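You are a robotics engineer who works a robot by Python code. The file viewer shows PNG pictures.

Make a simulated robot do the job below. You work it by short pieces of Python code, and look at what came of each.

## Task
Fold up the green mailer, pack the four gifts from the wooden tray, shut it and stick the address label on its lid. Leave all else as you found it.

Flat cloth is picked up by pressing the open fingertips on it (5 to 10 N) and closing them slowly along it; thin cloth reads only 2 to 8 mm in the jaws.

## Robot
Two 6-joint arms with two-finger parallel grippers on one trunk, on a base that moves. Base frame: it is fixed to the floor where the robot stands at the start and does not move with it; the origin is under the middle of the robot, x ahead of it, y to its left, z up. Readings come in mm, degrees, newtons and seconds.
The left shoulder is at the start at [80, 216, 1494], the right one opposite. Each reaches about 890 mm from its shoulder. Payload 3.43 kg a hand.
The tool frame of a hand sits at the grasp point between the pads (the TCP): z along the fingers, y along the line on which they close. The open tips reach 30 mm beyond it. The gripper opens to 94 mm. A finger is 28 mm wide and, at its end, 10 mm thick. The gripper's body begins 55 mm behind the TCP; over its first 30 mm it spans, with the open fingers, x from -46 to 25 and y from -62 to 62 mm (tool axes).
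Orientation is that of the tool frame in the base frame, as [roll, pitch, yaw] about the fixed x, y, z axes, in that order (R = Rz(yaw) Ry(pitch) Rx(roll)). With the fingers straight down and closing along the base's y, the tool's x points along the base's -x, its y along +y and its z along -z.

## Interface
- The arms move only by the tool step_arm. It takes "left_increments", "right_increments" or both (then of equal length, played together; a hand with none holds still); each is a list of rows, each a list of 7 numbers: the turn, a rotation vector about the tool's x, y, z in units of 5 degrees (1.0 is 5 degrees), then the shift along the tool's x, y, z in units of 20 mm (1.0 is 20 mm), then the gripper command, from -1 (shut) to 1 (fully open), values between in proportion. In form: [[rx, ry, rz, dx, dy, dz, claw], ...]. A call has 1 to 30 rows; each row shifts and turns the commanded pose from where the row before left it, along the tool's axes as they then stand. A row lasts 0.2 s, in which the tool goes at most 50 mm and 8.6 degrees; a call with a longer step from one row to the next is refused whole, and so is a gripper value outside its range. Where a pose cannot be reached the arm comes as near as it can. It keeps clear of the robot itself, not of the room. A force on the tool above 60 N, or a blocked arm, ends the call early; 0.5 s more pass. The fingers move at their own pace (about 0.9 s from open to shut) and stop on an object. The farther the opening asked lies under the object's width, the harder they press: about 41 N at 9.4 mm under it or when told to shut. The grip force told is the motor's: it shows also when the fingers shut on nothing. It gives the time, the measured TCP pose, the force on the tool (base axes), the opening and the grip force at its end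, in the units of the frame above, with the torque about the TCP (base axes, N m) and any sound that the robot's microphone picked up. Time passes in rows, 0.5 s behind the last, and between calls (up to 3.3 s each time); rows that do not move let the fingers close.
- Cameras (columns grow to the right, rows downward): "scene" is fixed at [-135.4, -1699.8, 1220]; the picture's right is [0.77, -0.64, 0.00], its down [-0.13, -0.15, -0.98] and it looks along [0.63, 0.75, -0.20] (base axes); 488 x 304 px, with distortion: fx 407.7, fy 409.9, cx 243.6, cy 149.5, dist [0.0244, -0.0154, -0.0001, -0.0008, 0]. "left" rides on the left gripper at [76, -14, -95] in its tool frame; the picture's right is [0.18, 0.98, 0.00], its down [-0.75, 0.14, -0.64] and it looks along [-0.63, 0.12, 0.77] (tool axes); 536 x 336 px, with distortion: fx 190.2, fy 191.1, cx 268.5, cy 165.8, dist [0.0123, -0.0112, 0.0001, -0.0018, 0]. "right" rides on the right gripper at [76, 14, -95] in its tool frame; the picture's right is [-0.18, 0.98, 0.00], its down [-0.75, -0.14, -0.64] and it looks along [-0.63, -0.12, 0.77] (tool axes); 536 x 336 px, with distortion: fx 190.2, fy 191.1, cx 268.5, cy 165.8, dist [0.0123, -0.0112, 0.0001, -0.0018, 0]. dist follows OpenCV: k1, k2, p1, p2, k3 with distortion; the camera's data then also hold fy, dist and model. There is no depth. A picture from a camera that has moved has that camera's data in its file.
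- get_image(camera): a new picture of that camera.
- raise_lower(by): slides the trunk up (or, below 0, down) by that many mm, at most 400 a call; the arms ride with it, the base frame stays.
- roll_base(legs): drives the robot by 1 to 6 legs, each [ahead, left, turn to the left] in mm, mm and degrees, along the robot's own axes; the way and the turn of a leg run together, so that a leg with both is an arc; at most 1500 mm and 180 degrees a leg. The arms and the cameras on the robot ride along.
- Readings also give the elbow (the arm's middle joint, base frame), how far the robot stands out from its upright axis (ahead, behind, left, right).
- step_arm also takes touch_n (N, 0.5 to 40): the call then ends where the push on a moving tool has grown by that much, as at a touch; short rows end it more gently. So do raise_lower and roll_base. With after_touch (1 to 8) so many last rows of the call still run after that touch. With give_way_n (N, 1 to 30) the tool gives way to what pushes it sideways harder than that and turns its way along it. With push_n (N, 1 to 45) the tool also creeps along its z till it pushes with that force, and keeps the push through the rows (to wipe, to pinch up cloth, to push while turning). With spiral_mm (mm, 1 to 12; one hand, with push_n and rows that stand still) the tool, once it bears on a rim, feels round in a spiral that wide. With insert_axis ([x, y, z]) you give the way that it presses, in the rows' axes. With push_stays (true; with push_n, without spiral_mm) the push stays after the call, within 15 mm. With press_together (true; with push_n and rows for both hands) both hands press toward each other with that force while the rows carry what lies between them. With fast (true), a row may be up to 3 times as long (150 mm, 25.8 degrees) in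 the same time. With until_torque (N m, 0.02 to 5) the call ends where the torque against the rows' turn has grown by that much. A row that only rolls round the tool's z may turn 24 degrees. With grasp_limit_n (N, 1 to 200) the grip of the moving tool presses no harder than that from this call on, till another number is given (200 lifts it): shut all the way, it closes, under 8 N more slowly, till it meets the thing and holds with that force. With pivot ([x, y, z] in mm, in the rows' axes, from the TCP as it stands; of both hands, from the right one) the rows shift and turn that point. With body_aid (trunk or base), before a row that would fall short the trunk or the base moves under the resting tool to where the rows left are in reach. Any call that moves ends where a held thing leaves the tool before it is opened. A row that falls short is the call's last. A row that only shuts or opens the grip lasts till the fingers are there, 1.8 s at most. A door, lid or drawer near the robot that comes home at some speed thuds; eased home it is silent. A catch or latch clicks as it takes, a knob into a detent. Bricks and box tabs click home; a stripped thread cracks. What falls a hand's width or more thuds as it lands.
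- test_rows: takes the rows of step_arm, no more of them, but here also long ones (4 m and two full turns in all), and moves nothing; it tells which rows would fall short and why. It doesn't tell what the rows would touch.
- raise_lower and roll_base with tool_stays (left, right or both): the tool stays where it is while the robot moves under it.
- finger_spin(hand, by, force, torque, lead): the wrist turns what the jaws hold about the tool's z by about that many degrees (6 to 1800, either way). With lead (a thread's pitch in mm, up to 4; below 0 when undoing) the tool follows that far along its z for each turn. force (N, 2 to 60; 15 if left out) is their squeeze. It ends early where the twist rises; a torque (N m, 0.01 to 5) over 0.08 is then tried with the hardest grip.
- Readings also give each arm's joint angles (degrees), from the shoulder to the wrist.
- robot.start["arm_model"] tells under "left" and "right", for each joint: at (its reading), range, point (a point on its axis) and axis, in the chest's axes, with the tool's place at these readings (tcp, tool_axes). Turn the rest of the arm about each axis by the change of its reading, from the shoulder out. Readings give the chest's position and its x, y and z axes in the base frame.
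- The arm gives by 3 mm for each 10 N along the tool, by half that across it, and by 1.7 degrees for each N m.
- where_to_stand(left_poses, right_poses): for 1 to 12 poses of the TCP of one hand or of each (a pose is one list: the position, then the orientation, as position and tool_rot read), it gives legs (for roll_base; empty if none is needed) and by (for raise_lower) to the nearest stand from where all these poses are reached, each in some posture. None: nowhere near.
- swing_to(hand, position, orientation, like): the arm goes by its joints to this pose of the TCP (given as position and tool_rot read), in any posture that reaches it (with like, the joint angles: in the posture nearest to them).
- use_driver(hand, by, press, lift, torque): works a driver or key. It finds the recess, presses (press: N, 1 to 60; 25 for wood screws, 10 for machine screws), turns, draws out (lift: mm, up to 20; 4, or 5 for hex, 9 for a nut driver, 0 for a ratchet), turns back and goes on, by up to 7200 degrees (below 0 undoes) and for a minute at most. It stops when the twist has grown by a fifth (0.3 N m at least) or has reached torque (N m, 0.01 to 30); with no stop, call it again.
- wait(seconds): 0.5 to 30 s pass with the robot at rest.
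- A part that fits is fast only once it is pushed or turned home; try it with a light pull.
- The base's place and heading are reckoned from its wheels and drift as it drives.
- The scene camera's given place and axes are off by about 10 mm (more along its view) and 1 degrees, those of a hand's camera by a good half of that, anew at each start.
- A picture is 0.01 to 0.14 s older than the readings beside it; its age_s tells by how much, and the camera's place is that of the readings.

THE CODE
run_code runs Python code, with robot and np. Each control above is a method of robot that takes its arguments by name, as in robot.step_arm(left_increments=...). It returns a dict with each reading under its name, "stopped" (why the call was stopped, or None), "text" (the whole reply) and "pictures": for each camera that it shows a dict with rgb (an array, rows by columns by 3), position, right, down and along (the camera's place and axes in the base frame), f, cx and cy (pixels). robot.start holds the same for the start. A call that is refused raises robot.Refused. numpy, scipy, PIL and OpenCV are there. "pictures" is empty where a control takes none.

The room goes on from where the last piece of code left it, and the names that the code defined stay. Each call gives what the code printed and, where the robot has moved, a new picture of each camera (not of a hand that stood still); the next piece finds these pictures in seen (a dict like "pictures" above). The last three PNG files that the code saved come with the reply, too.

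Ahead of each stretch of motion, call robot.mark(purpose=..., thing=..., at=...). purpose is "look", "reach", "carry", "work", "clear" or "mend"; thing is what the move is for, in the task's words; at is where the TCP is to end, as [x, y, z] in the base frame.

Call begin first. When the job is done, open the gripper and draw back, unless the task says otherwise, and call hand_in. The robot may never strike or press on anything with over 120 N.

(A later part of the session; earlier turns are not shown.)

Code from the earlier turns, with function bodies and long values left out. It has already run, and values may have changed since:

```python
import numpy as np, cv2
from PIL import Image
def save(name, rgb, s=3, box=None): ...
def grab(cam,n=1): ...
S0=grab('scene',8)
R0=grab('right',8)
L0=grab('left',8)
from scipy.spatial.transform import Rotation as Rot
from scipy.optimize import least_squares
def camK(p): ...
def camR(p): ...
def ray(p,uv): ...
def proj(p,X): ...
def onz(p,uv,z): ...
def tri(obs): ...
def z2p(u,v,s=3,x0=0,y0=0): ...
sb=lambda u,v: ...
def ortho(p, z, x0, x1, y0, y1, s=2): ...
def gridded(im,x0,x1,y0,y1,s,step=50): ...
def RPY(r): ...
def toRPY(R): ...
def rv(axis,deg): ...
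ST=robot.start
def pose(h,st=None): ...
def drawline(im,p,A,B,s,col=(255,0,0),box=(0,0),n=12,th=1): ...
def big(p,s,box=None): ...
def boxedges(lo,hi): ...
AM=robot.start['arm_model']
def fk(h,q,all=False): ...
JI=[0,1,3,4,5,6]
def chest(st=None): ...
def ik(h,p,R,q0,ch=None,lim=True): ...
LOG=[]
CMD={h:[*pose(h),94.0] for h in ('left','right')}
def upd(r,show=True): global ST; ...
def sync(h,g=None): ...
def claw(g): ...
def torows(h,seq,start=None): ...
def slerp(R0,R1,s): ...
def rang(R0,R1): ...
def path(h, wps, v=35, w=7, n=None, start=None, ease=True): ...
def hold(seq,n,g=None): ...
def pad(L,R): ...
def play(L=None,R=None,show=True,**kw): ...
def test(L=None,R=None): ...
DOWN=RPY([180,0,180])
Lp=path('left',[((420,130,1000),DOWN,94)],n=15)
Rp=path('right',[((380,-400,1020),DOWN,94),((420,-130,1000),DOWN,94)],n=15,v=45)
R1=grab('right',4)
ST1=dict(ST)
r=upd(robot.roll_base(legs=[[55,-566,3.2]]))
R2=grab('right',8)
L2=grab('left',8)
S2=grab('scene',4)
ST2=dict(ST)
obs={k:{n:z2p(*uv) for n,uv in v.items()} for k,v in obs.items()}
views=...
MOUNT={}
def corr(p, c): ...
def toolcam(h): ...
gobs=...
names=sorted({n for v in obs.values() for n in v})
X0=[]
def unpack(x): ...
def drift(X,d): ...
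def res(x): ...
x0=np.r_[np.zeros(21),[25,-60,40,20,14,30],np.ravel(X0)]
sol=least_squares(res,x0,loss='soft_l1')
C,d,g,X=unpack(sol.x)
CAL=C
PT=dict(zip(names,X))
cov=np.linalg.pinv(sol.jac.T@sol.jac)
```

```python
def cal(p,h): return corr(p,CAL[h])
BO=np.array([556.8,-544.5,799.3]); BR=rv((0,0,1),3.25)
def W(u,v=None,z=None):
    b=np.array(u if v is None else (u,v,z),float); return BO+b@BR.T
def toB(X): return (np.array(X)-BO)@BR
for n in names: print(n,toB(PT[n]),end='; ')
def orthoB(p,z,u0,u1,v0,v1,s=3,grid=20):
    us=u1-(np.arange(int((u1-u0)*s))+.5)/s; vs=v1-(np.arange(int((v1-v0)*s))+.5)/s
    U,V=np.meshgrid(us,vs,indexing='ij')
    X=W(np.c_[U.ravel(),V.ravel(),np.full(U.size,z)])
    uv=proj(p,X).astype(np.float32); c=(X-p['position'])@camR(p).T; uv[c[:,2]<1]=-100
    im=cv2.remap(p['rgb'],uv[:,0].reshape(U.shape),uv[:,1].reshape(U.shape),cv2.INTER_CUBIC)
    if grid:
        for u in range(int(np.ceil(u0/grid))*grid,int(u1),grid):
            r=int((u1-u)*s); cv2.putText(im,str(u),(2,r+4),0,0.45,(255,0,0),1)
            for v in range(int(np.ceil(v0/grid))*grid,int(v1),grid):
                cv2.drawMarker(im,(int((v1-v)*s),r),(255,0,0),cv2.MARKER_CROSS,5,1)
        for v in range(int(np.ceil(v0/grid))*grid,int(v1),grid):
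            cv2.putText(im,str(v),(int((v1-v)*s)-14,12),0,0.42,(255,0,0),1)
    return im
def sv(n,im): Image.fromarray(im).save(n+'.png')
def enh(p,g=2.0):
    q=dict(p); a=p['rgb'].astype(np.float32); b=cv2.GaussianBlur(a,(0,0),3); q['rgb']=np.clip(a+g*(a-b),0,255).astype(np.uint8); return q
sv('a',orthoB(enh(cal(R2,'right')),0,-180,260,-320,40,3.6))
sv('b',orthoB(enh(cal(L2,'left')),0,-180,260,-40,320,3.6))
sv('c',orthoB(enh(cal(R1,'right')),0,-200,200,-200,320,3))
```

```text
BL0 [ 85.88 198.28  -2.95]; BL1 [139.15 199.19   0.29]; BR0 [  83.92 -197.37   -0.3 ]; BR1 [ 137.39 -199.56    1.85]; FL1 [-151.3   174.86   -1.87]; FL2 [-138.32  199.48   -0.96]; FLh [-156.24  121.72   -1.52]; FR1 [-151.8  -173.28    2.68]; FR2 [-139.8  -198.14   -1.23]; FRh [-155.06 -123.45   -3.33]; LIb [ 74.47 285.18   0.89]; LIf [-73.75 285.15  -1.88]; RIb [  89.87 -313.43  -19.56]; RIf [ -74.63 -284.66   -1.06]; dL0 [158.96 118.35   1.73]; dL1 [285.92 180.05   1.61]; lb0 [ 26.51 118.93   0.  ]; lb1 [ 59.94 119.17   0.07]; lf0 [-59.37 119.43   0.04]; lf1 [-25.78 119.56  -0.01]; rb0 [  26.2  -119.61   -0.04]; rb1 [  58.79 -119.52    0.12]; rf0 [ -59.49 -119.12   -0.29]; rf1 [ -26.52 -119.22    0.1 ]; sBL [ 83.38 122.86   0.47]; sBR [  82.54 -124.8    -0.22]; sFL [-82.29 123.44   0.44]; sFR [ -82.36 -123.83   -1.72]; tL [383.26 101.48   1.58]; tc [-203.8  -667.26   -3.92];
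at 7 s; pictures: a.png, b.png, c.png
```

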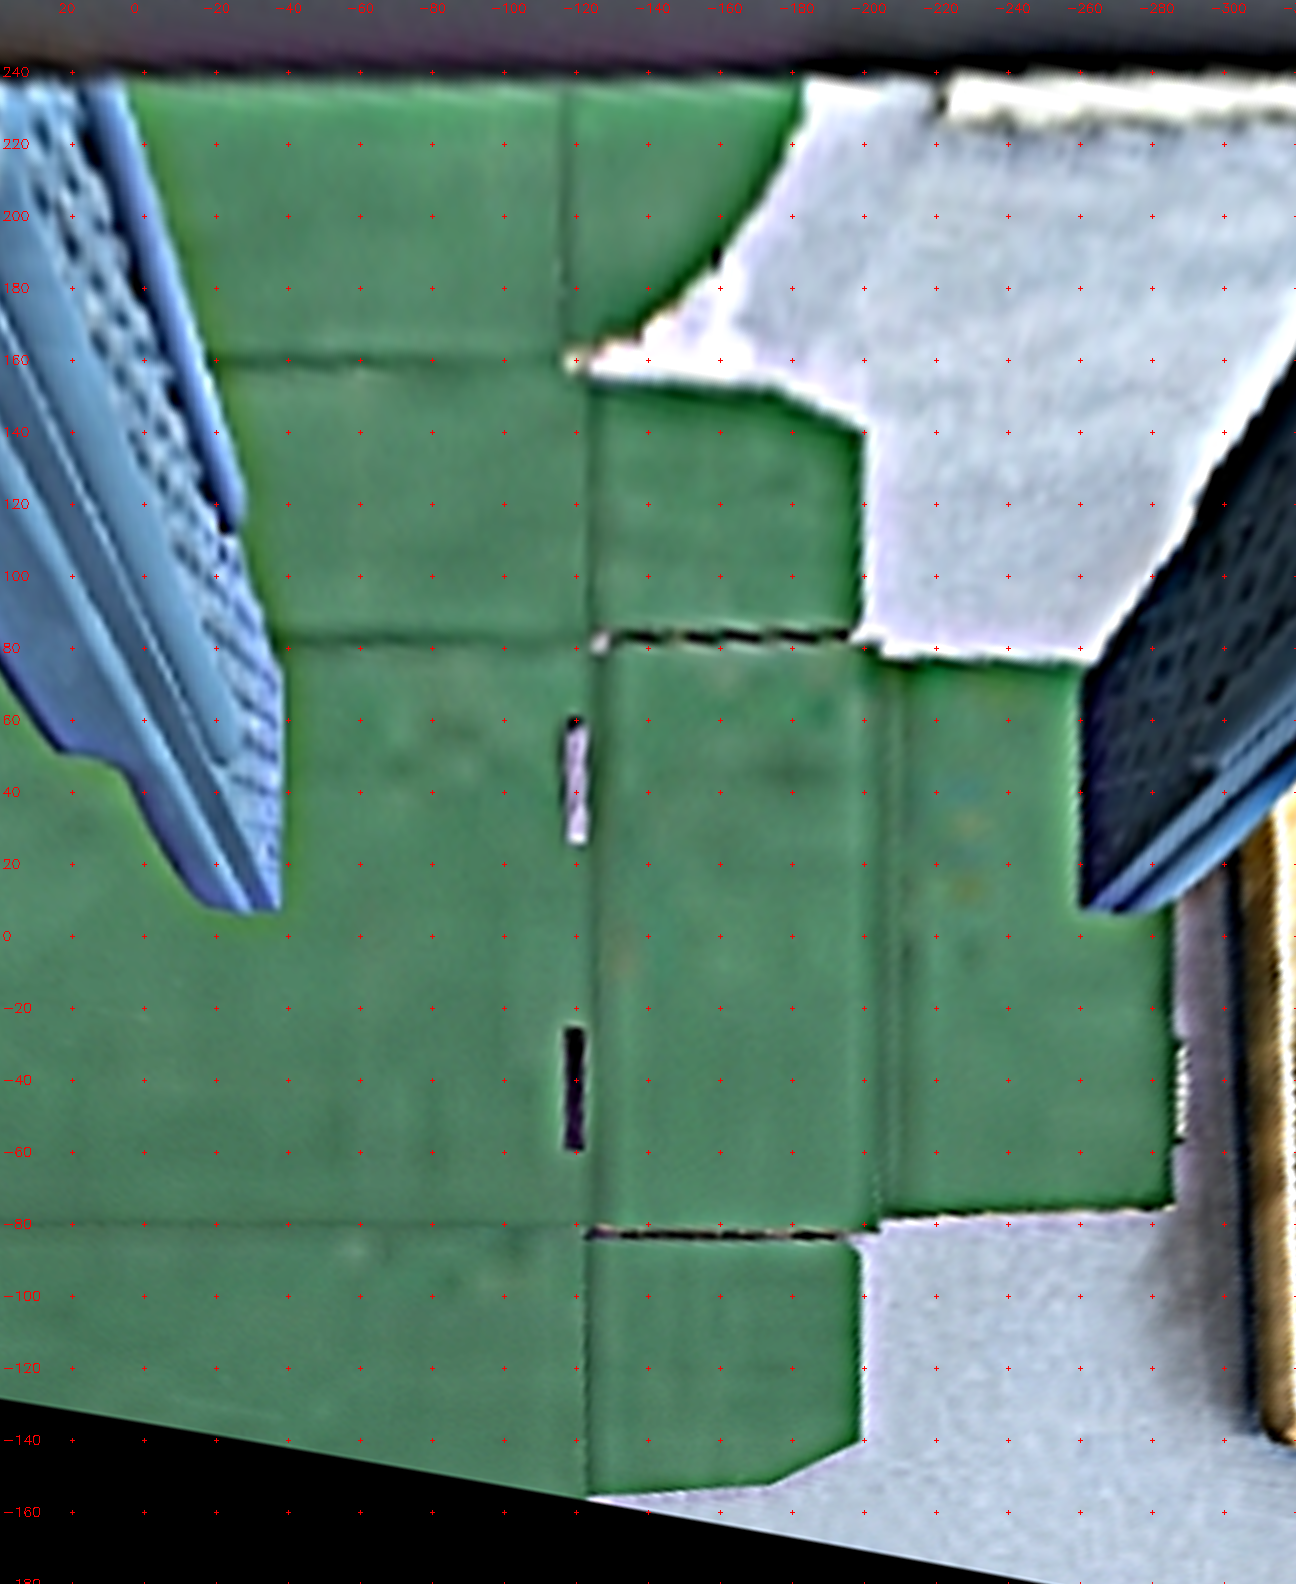

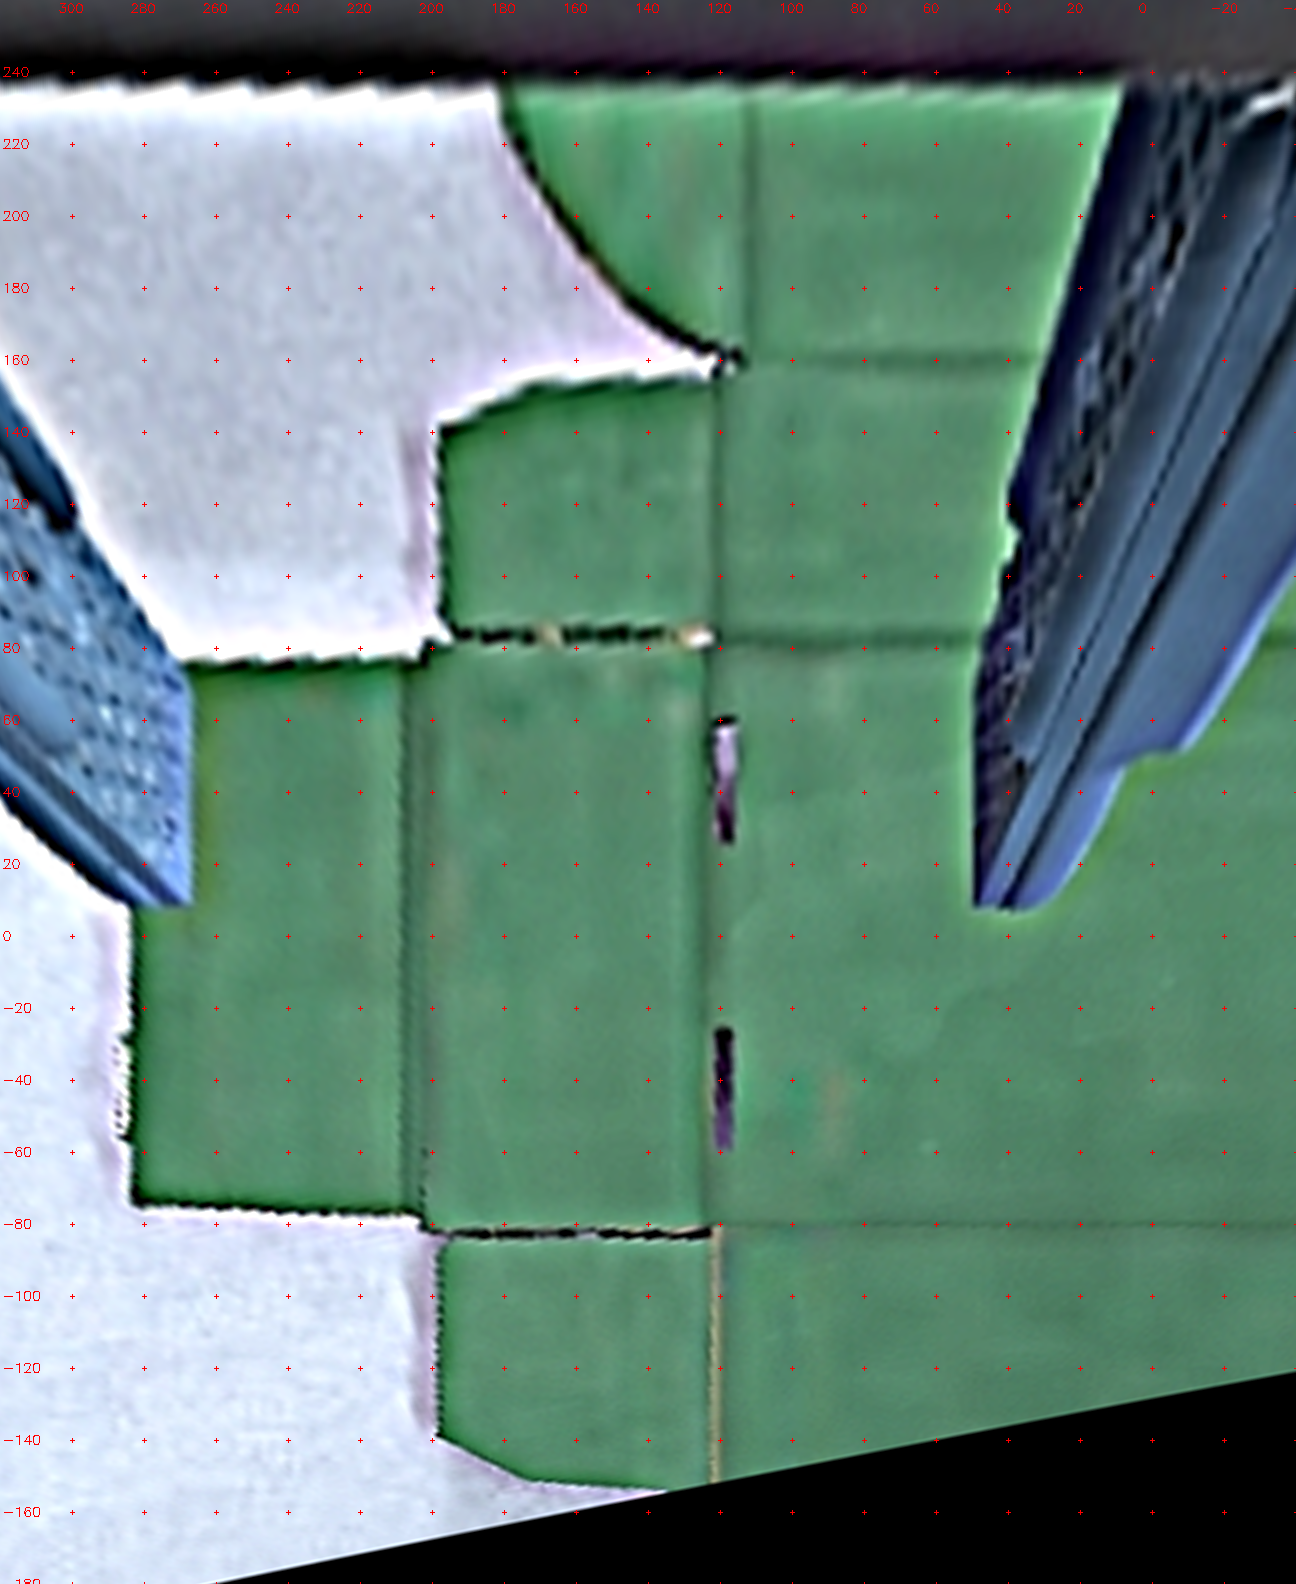

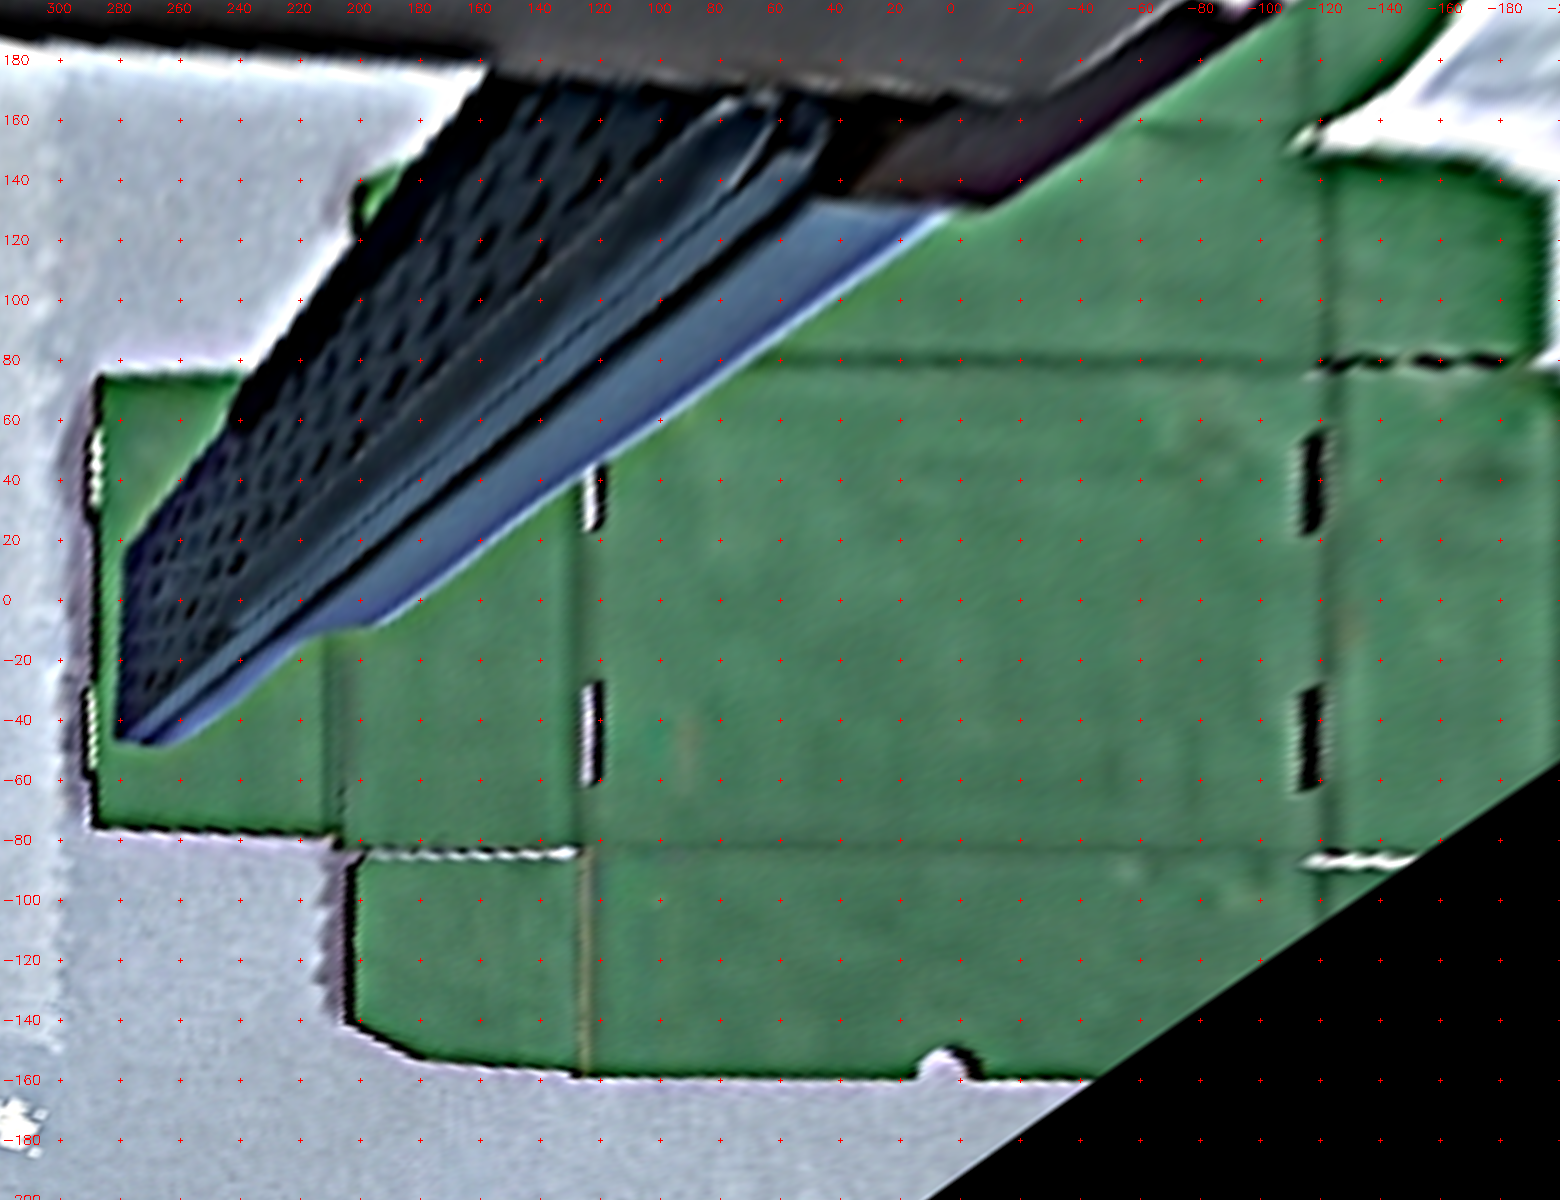

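```python
TH=2.2
BO=np.array([556.8,-544.5,799.3-TH/2])   # box frame: mid-plane of the floor
def mir(P,su=1,sv=1): return [(su*a,sv*b) for a,b in P]
ear=[(83.5,122.5),(84.5,194),(88,199),(139.5,199),(151.5,175),(155.5,122.5)]
dust=[(161,114),(165,127),(178,150),(200,168),(232,181),(286,181),(312,114)]
PAN={ # name: parent, hinge point, axis (positive folds up), outline in the flat blank
'floor':(None,None,None,[(-80.5,-124.5),(80.5,-124.5),(80.5,124.5),(-80.5,124.5)]),
'F':('floor',(-80.5,0),(0,1,0),[(-80.5,-122.5),(-156.5,-122.5),(-156.5,122.5),(-80.5,122.5)]),
'B':('floor',(81,0),(0,-1,0),[(81,-122.5),(159.5,-122.5),(159.5,122.5),(81,122.5)]),
'eFL':('F',(0,122.5),(1,0,0),mir(ear,-1,1)),'eFR':('F',(0,-122.5),(-1,0,0),mir(ear,-1,-1)),
'eBL':('B',(0,122.5),(1,0,0),ear),'eBR':('B',(0,-122.5),(-1,0,0),mir(ear,1,-1)),
'lid':('B',(159.5,0),(0,-1,0),[(159.5,-114),(317,-114),(317,114),(159.5,114)]),
'dL':('lid',(0,114),(1,0,0),dust),'dR':('lid',(0,-114),(-1,0,0),mir(dust,1,-1)),
'tuck':('lid',(317,0),(0,-1,0),[(317,-113),(372,-110),(384,-100),(384,100),(372,110),(317,113)]),
}
for s,n in ((1,'L'),(-1,'R')):
    PAN[n+'o']=('floor',(0,s*124.5),(s,0,0),mir([(-81.5,124.5),(81.5,124.5),(81.5,203),(-81.5,203)],1,s))
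    PAN[n+'s']=(n+'o',(0,s*203),(s,0,0),mir([(-78,203),(78,203),(78,208.5),(-78,208.5)],1,s))
    PAN[n+'i']=(n+'s',(0,s*208.5),(s,0,0),mir([(-77.5,208.5),(77.5,208.5),(74.5,285),(-74.5,285)],1,s))
ANG={k:0.0 for k in PAN}
def frames(A):
    Fm={}
    for k,(par,hp,ax,_) in PAN.items():
        if par is None: Fm[k]=(np.eye(3),np.zeros(3)); continue
        R,t=Fm[par]; p=np.array([*hp,0.]); Ri=rv(ax,A.get(k,0)); Fm[k]=(R@Ri,t+R@(p-Ri@p))
    return Fm
def pp(k,u,v,z=0,A=None):
    R,t=frames(A or ANG)[k]; return R@np.array([u,v,z],float)+t
def polys(A):
    Fm=frames(A); return {k:np.array([[*q,0] for q in PAN[k][3]],float)@Fm[k][0].T+Fm[k][1] for k in PAN}
from matplotlib.path import Path as MPath
```

```text
Traceback (most recent call last):
  File "code10", line 32, in <module>
    from matplotlib.path import Path as MPath
ModuleNotFoundError: No module named 'matplotlib'
at 7 s; pictures: none, as the robot has not moved
```

```python
from scipy.spatial import cKDTree
def boxpts(lo,hi,d=4):
    ax=[np.linspace(a,b,max(2,int(np.ceil((b-a)/d))+1)) for a,b in zip(lo,hi)]
    G=np.stack(np.meshgrid(*ax,indexing='ij'),-1).reshape(-1,3)
    m=((G==np.array(lo))|(G==np.array(hi))).any(1); return G[m]
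def cylpts(a,b,r,d=8,caps=True):
    a=np.array(a,float);b=np.array(b,float);L=np.linalg.norm(b-a);z=(b-a)/max(L,1e-6) if L>1e-6 else np.array([0,0,1.])
    x=np.cross(z,[0.3,0.5,0.8]);x/=np.linalg.norm(x);y=np.cross(z,x);o=[]
    th=np.linspace(0,2*np.pi,max(8,int(2*np.pi*r/d)),endpoint=False);ring=np.outer(np.cos(th),x)+np.outer(np.sin(th),y)
    for s in np.linspace(0,L,max(2,int(L/d))): o.append(a+s*z+r*ring)
    if caps:
        for ph in np.radians([20,40,60,80]):
            o.append(a-z*r*np.sin(ph)+r*np.cos(ph)*ring); o.append(b+z*r*np.sin(ph)+r*np.cos(ph)*ring)
    return np.vstack(o)
_HP={}
def handpts(h,g):
    key=(h,int(round(g)))
    if key in _HP: return _HP[key]
    g=key[1]/2; cy=-14 if h=='left' else 14; o={}
    for s,n in ((1,'f+'),(-1,'f-')):
        P=np.vstack([boxpts((-14,g,5),(14,g+10,30),2.5),boxpts((-14,g,-55),(14,g+15,5),4)]); o[n]=P*[1,s,1]
    o['body']=np.vstack([boxpts((-46,-45,-105),(25,45,-55),7),boxpts((-14,-g-15,-85),(14,g+15,-55),7)])
    o['cam']=np.vstack([cylpts((83,cy,-103),(83,cy,-104),21),cylpts((83,cy,-108),(35,0,-128),9)])
    o['wrist']=np.vstack([cylpts((0,0,-105),(0,0,-175),37,caps=False),cylpts((0,0,-204),(0,0,-206),42)])
    _HP[key]=o; return o
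def polydist(X,P):
    n=np.cross(P[1]-P[0],P[2]-P[1]); n/=np.linalg.norm(n); d=(X-P[0])@n
    inside=np.ones(len(X),bool); best=np.full(len(X),1e9)
    for a,b in zip(P,np.roll(P,-1,0)):
        e=b-a; inside&=(np.cross(e,X-a)@n>=0)
        t=np.clip((X-a)@e/(e@e),0,1); best=np.minimum(best,np.linalg.norm(X-a-t[:,None]*e,axis=1))
    return np.where(inside,np.abs(d),best)-TH/2
QS={'left':None,'right':None}
def solve(h,p,R,dz=0,q0=None):
    c,C=chest(); return ik(h,p,R,q0 if q0 is not None else ST[h+'_joint angles'],(c+[0,0,dz],C))
def handW(h,p,R,g,q=None,dz=0):
    o={k:v@R.T+p for k,v in handpts(h,g).items()}
    if q is not None:
        c,C=chest(); T,Rt,pts,axs=fk(h,q,True); pts=pts@C.T+c+[0,0,dz]
        o['arm']=cylpts(pts[5]+(pts[3]-pts[5])*0.15,pts[3],45,14)
    return o
TABLE=-TH/2
def clear(H,A,lim=12,skip=()):
    out={}; PL=polys(A)
    for k,X in H.items():
        Xb=toB(X)
        for n,P in PL.items():
            if n in ('Ls','Rs') or (k,n) in skip or n in skip: continue
            m=((Xb>P.min(0)-lim-2)&(Xb<P.max(0)+lim+2)).all(1)
            if m.any():
                d=polydist(Xb[m],P).min()
                if d<lim: out[k+':'+n]=round(float(d),1)
        m=Xb[:,0]>-204-lim
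        if m.any() and Xb[m,2].min()-TABLE<lim: out[k+':table']=round(float(Xb[m,2].min()-TABLE),1)
    return out
def hh(H1,H2):
    A=np.vstack(list(H1.values()));B=np.vstack(list(H2.values())); return round(float(cKDTree(A).query(B)[0].min()),1)
def check(L=None,R=None,A=None,dz=0,every=1,lim=10,skip=()):
    L,R=pad(L,R); n=len(L or R); q={h:np.array(ST[h+'_joint angles']) for h in QS}
    for i in range(n):
        H={};txt=''
        a=(A[min(i,len(A)-1)] if isinstance(A,list) else A) or ANG
        for h,s in (('left',L),('right',R)):
            p,Q,g=s[i] if s else CMD[h]
            q[h],e=solve(h,p,Q,dz,q[h])
            if i%every==0 or i==n-1 or e>1:
                H[h]=handW(h,p,Q,g,q[h],dz)
                if s or i==n-1 or isinstance(A,list): txt+=f" {h[0]} q{np.round(q[h][JI]).astype(int).tolist() if s else ''}{' ERR %.0f'%e if e>1 else ''} {clear(H[h],a,lim,skip)}"
        if txt: print(i,txt,'hh',hh(H['left'],H['right']) if len(H)==2 else '')
def overlay(p,A=None,s=3,box=None,only=None,col=(255,40,40),hands=False):
    im=big(p,s,box)
    for k,P in polys(A or ANG).items():
        if only and k not in only: continue
        P=W(P)
        for a,b in zip(P,np.roll(P,-1,0)): drawline(im,p,a,b,s,col,box or (0,0))
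    return im
def TR(zdir,xhint):
    # tool frame in the world from directions in the box frame
    z=np.array(zdir,float);z/=np.linalg.norm(z);x=np.array(xhint,float);x-=z*(x@z);x/=np.linalg.norm(x)
    return BR@np.c_[x,np.cross(z,x),z]
def at(pt,R,tool,g=0): return (W(pt)-R@np.array(tool,float),R,g)
def render(Hs,A,eye,look=(0,0,60),size=(800,600),f=1100):
    eye=np.array(eye,float);z=np.array(look)-eye;z/=np.linalg.norm(z);x=np.cross(z,[0,0,1.]);x/=np.linalg.norm(x);y=np.cross(z,x);M=np.array([x,y,z])
    pts=[];col=[]
    for k,P in polys(A).items():
        n=np.cross(P[1]-P[0],P[2]-P[1]);n/=np.linalg.norm(n);sh=0.55+0.45*abs(n@np.array([-.5,.3,.81]))
        for i in range(1,len(P)-1):
            m=int(max(np.linalg.norm(P[i]-P[0]),np.linalg.norm(P[i+1]-P[0]))/1.0)+2
            a,b=np.meshgrid(np.linspace(0,1,m),np.linspace(0,1,m));k2=a+b<=1
            X=P[0]+np.outer(a[k2],P[i]-P[0])+np.outer(b[k2],P[i+1]-P[0]);pts.append(X);col.append(np.tile(np.array([80,170,100])*sh,(len(X),1)))
        for a,b in zip(P,np.roll(P,-1,0)):
            X=np.linspace(a,b,200)-z*2;pts.append(X);col.append(np.zeros((200,3)))
    for H,c in zip(Hs,([40,80,230],[220,60,40])):
        for k,X in H.items(): pts.append(toB(X));col.append(np.tile(np.array(c)*(1 if k[0]=='f' else .6),(len(X),1)))
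    X=(np.vstack(pts)-eye)@M.T;col=np.vstack(col);o=np.argsort(-X[:,2]);X=X[o];col=col[o]
    im=np.full((size[1],size[0],3),235,np.uint8);u=(X[:,0]/X[:,2]*f+size[0]/2).astype(int);v=(X[:,1]/X[:,2]*f+size[1]/2).astype(int)
    m=(u>0)&(v>0)&(u<size[0]-2)&(v<size[1]-2)&(X[:,2]>10);u=u[m];v=v[m];col=col[m]
    U=np.stack([u,u+1,u,u+1],1).ravel();V=np.stack([v,v,v+1,v+1],1).ravel();im[V,U]=np.repeat(col,4,0)
    return im
sv('a',overlay(cal(R2,'right')));sv('b',overlay(cal(S2,'scene'),s=5,box=(0,40,330,260)))
print(toB(chest()[0]))
```

```text
[-488.28    8.9   694.9 ]
at 7 s; pictures: a.png, b.png
```

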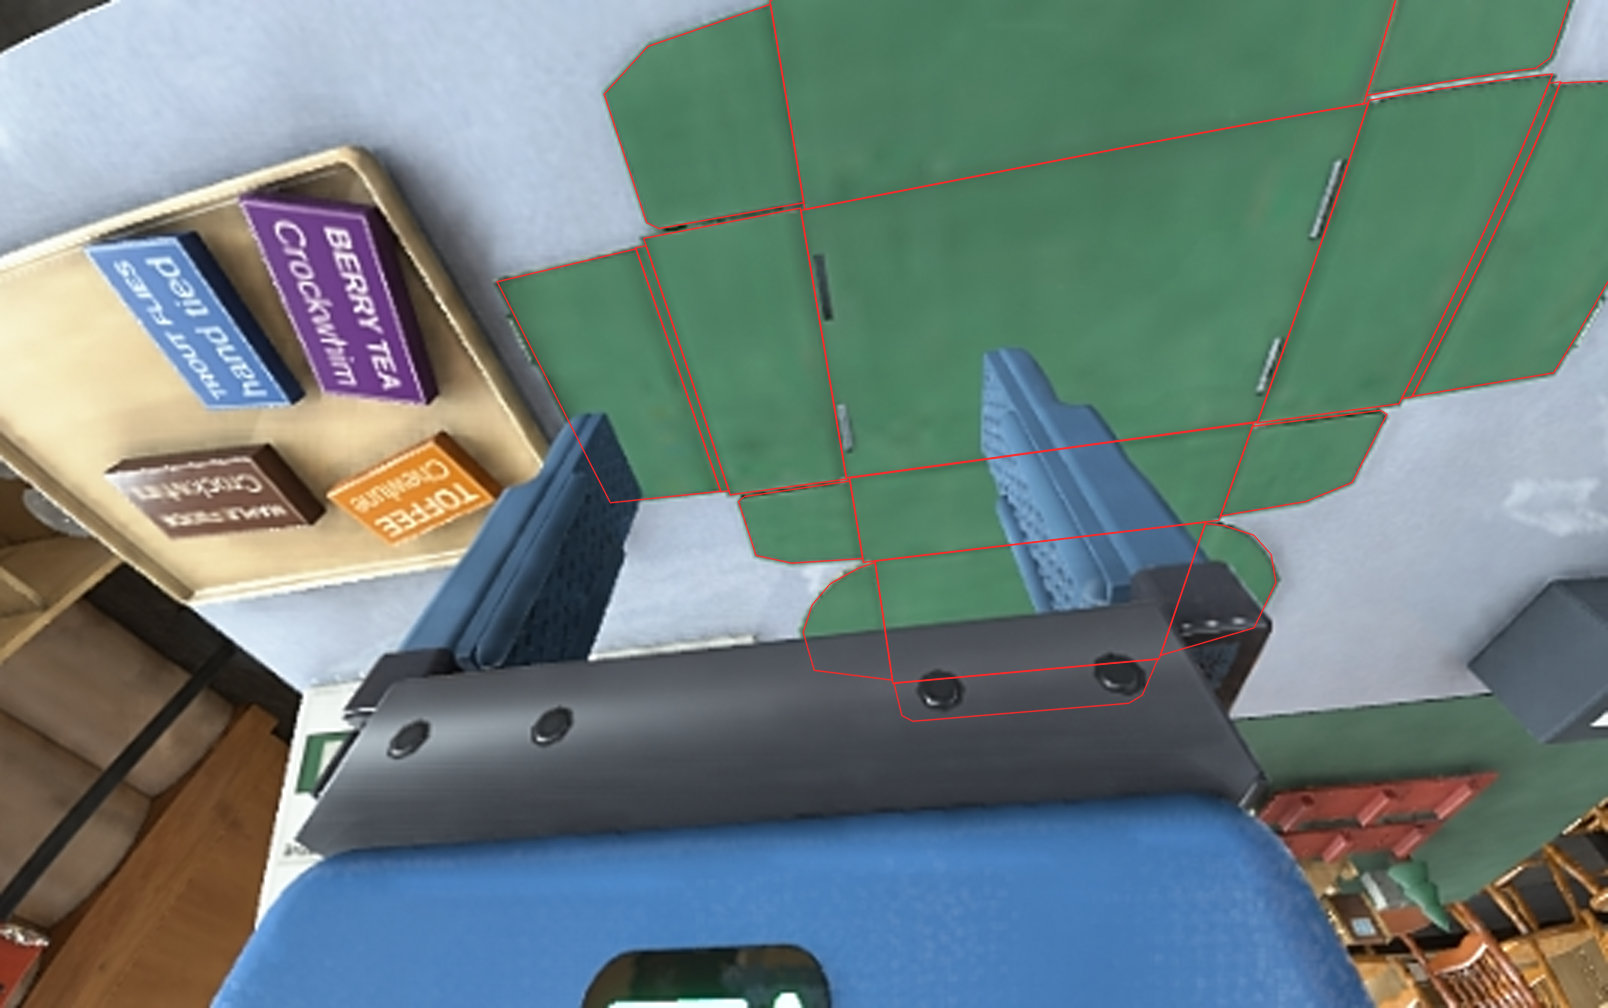

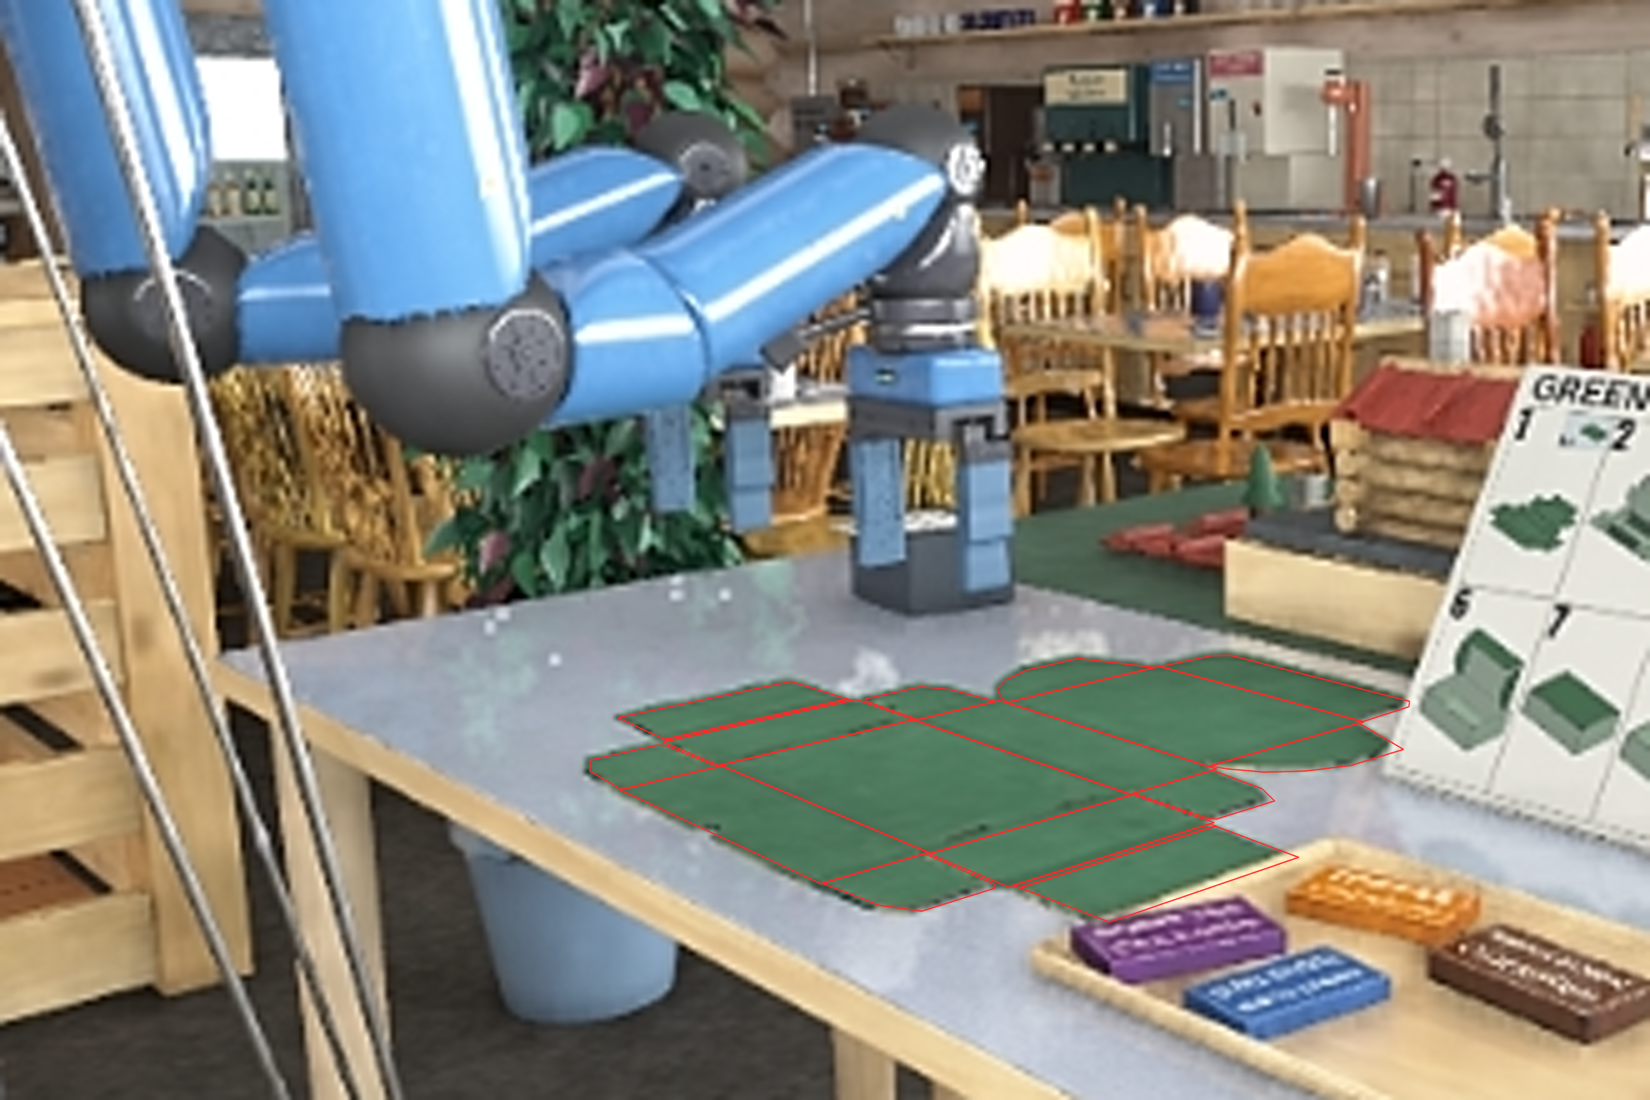

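```python
def handW(h,p,R,g,q=None,dz=0):
    o={k:v@R.T+p for k,v in handpts(h,g).items()}
    if q is not None:
        c,C=chest(); T,Rt,pts,axs=fk(h,q,True); pts=pts@C.T+c+[0,0,dz]
        o['arm']=np.vstack([cylpts(pts[5]+(pts[4]-pts[5])*0.25,pts[4],46,14),cylpts(pts[4],pts[3],56,16)])
    return o
sn=lambda a:np.sin(np.radians(a)); cs=lambda a:np.cos(np.radians(a))
RH=TR((0,sn(40),-cs(40)),(0,1,0))
holdR=at((15,-30,TH/2),RH,(-14,0,30))
VD=TR((0,0,-1),(-1,0,0))
def frontarc(th,r=76,v=50,gam=0):
    R=TR((sn(gam),0,-cs(gam)),(-1,0,0))
    pt=np.array([-80.5-r*cs(th),v,r*sn(th)])+(-TH/2)*np.array([sn(th),0,cs(th)])
    return at(pt,R,(-14,0,30))
ths=[0,15,30,45,60,75,90,105,120,130]
check([frontarc(t) for t in ths],[holdR],[{**ANG,'F':t} for t in ths],dz=-110,lim=20)
```

```text
0  l q[-36, -10, 109, 0, -99, 36] {'f+:F': 0.0, 'f+:table': -0.0, 'f-:F': 0.0, 'f-:table': -0.0} r q[-5, 12, 76, 40, -85, 93] {'f+:floor': 0.0, 'f+:table': 2.2, 'f-:floor': 0.0, 'f-:table': 2.2} hh 111.8
1  l q[-36, -9, 112, 0, -103, 36] {'f+:F': 0.0, 'f+:table': 19.7, 'f-:F': 0.0, 'f-:table': 19.7} r q[-5, 12, 76, 40, -85, 93] {'f+:floor': 0.0, 'f+:table': 2.2, 'f-:floor': 0.0, 'f-:table': 2.2} hh 110.6
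2  l q[-35, -8, 114, 0, -106, 35] {'f+:F': 0.0, 'f-:F': 0.0} r q[-5, 12, 76, 40, -85, 93] {'f+:floor': 0.0, 'f+:table': 2.2, 'f-:floor': 0.0, 'f-:table': 2.2} hh 108.3
3  l q[-34, -6, 115, 0, -109, 34] {'f+:F': -0.0, 'f-:F': -0.0} r q[-5, 12, 76, 40, -85, 93] {'f+:floor': 0.0, 'f+:table': 2.2, 'f-:floor': 0.0, 'f-:table': 2.2} hh 105.3
4  l q[-32, -3, 114, 0, -111, 32] {'f+:F': 0.0, 'f-:F': 0.0} r q[-5, 12, 76, 40, -85, 93] {'f+:floor': 0.0, 'f+:table': 2.2, 'f-:floor': 0.0, 'f-:table': 2.2} hh 101.5
5  l q[-31, -1, 113, 0, -112, 31] {'f+:F': -0.0, 'f-:F': -0.0} r q[-5, 12, 76, 40, -85, 93] {'f+:floor': 0.0, 'f+:table': 2.2, 'f-:floor': 0.0, 'f-:table': 2.2} hh 87.7
6  l q[-29, 2, 110, 0, -112, 29] {'f+:F': -0.0, 'f-:F': -0.0} r q[-5, 12, 76, 40, -85, 93] {'f+:floor': 0.0, 'f+:table': 2.2, 'f-:floor': 0.0, 'f-:table': 2.2} hh 70.5
7  l q[-28, 5, 107, 0, -112, 28] {'f+:F': -0.0, 'f-:F': -0.0} r q[-5, 12, 76, 40, -85, 93] {'f+:floor': 0.0, 'f+:table': 2.2, 'f-:floor': 0.0, 'f-:table': 2.2} hh 54.0
8  l q[-26, 7, 103, 0, -110, 26] {'f+:F': -0.0, 'f-:F': -0.0} r q[-5, 12, 76, 40, -85, 93] {'f+:floor': 0.0, 'f+:table': 2.2, 'f-:floor': 0.0, 'f-:table': 2.2, 'body:F': 11.4, 'body:eFR': 12.0} hh 40.9
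9  l q[-26, 8, 100, 0, -108, 26] {'f+:F': -0.0, 'f-:F': -0.0} r q[-5, 12, 76, 40, -85, 93] {'f+:floor': 0.0, 'f+:table': 2.2, 'f-:floor': 0.0, 'f-:table': 2.2, 'body:F': 0.6, 'body:eFR': 2.6} hh 34.3
at 7 s; pictures: none, as the robot has not moved
```

```python
robot.mark(purpose='reach',thing='green mailer',at=W(-176,50,40).round().tolist())
upd(robot.raise_lower(by=-80),False)
for h in CMD: 
    CMD[h][0]=CMD[h][0]+[0,0,-80]
    print(h,pose(h)[0]-CMD[h][0],rang(pose(h)[1],CMD[h][1]))
print(ST['chest position'])
Lp=path('left',[at((-161,50,35),VD,(-14,0,30),0),at((-161,50,8),VD,(-14,0,30),0)],n=15)
Rp=path('right',[at((30,-30,30),RH,(-14,0,30),0),at((30,-30,10),RH,(-14,0,30),0)],n=15,w=8)
check(Lp,Rp,every=3,lim=15)
test(Lp,Rp)
print(np.abs(np.array(torows('right',Rp))).max(0))
```

```text
left [ 1.1 -3.5 -0.1] 0.09999999999999379
right [ 1.8 -3.  -0.6] 0.09999999999999382
[69.9, -566.6, 1412.4]
0  l q[-14, 0, 110, 0, -110, 14] {} r q[-14, 1, 108, 1, -110, 18] {} hh 132.8
3  l q[-19, -4, 111, 0, -107, 19] {} r q[-11, 7, 99, 11, -110, 37] {} hh 120.9
6  l q[-25, -7, 112, 0, -105, 25] {} r q[-9, 11, 90, 21, -105, 55] {} hh 83.6
9  l q[-31, -9, 111, 0, -102, 31] {} r q[-6, 13, 82, 30, -98, 72] {} hh 101.1
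12  l q[-36, -11, 109, 0, -99, 36] {} r q[-5, 14, 75, 38, -88, 88] {} hh 126.7
14  l q[-36, -11, 106, 0, -95, 36] {'f+:F': 8.1, 'f+:table': 9.1, 'f-:F': 8.1, 'f-:table': 9.1} r q[-5, 15, 68, 40, -81, 90] {'f+:floor': 8.9, 'f+:table': 11.1, 'f-:floor': 8.9, 'f-:table': 11.1} hh 128.7
every row is in reach
[0.47 0.47 1.29 0.51 0.45 0.61 1.  ]
at 9 s; pictures: scene, right, left
```

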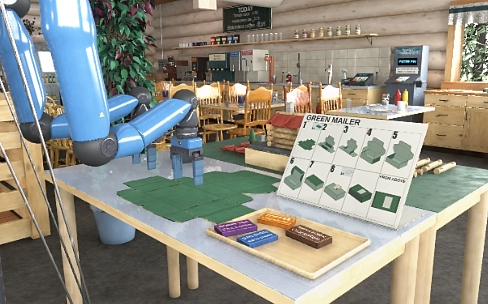

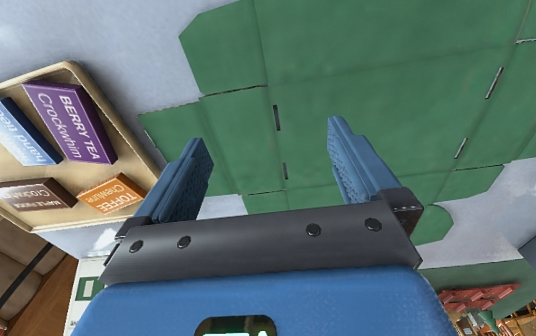

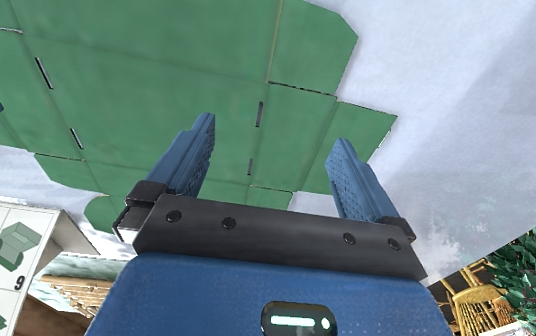

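```python
sync('left');sync('right')
R3=grab('right',6); L3=grab('left',6); ST3=dict(ST)
for h,p in (('left',L3),('right',R3)):
    t,R=pose(h); print(h,R.T@(p['position']-t))
    T,Rt=fk(h,ST[h+'_joint angles']); c,C=chest(); print(C@T+c-t)
sv('a',overlay(cal(R3,'right')));sv('b',overlay(cal(L3,'left')))
```

```text
left [ 76.81 -14.67 -94.6 ]
[-0.49  0.23 -0.67]
right [ 76.27  15.79 -94.83]
[-1.51 -0.45 -0.91]
at 9 s; pictures: a.png, b.png
```

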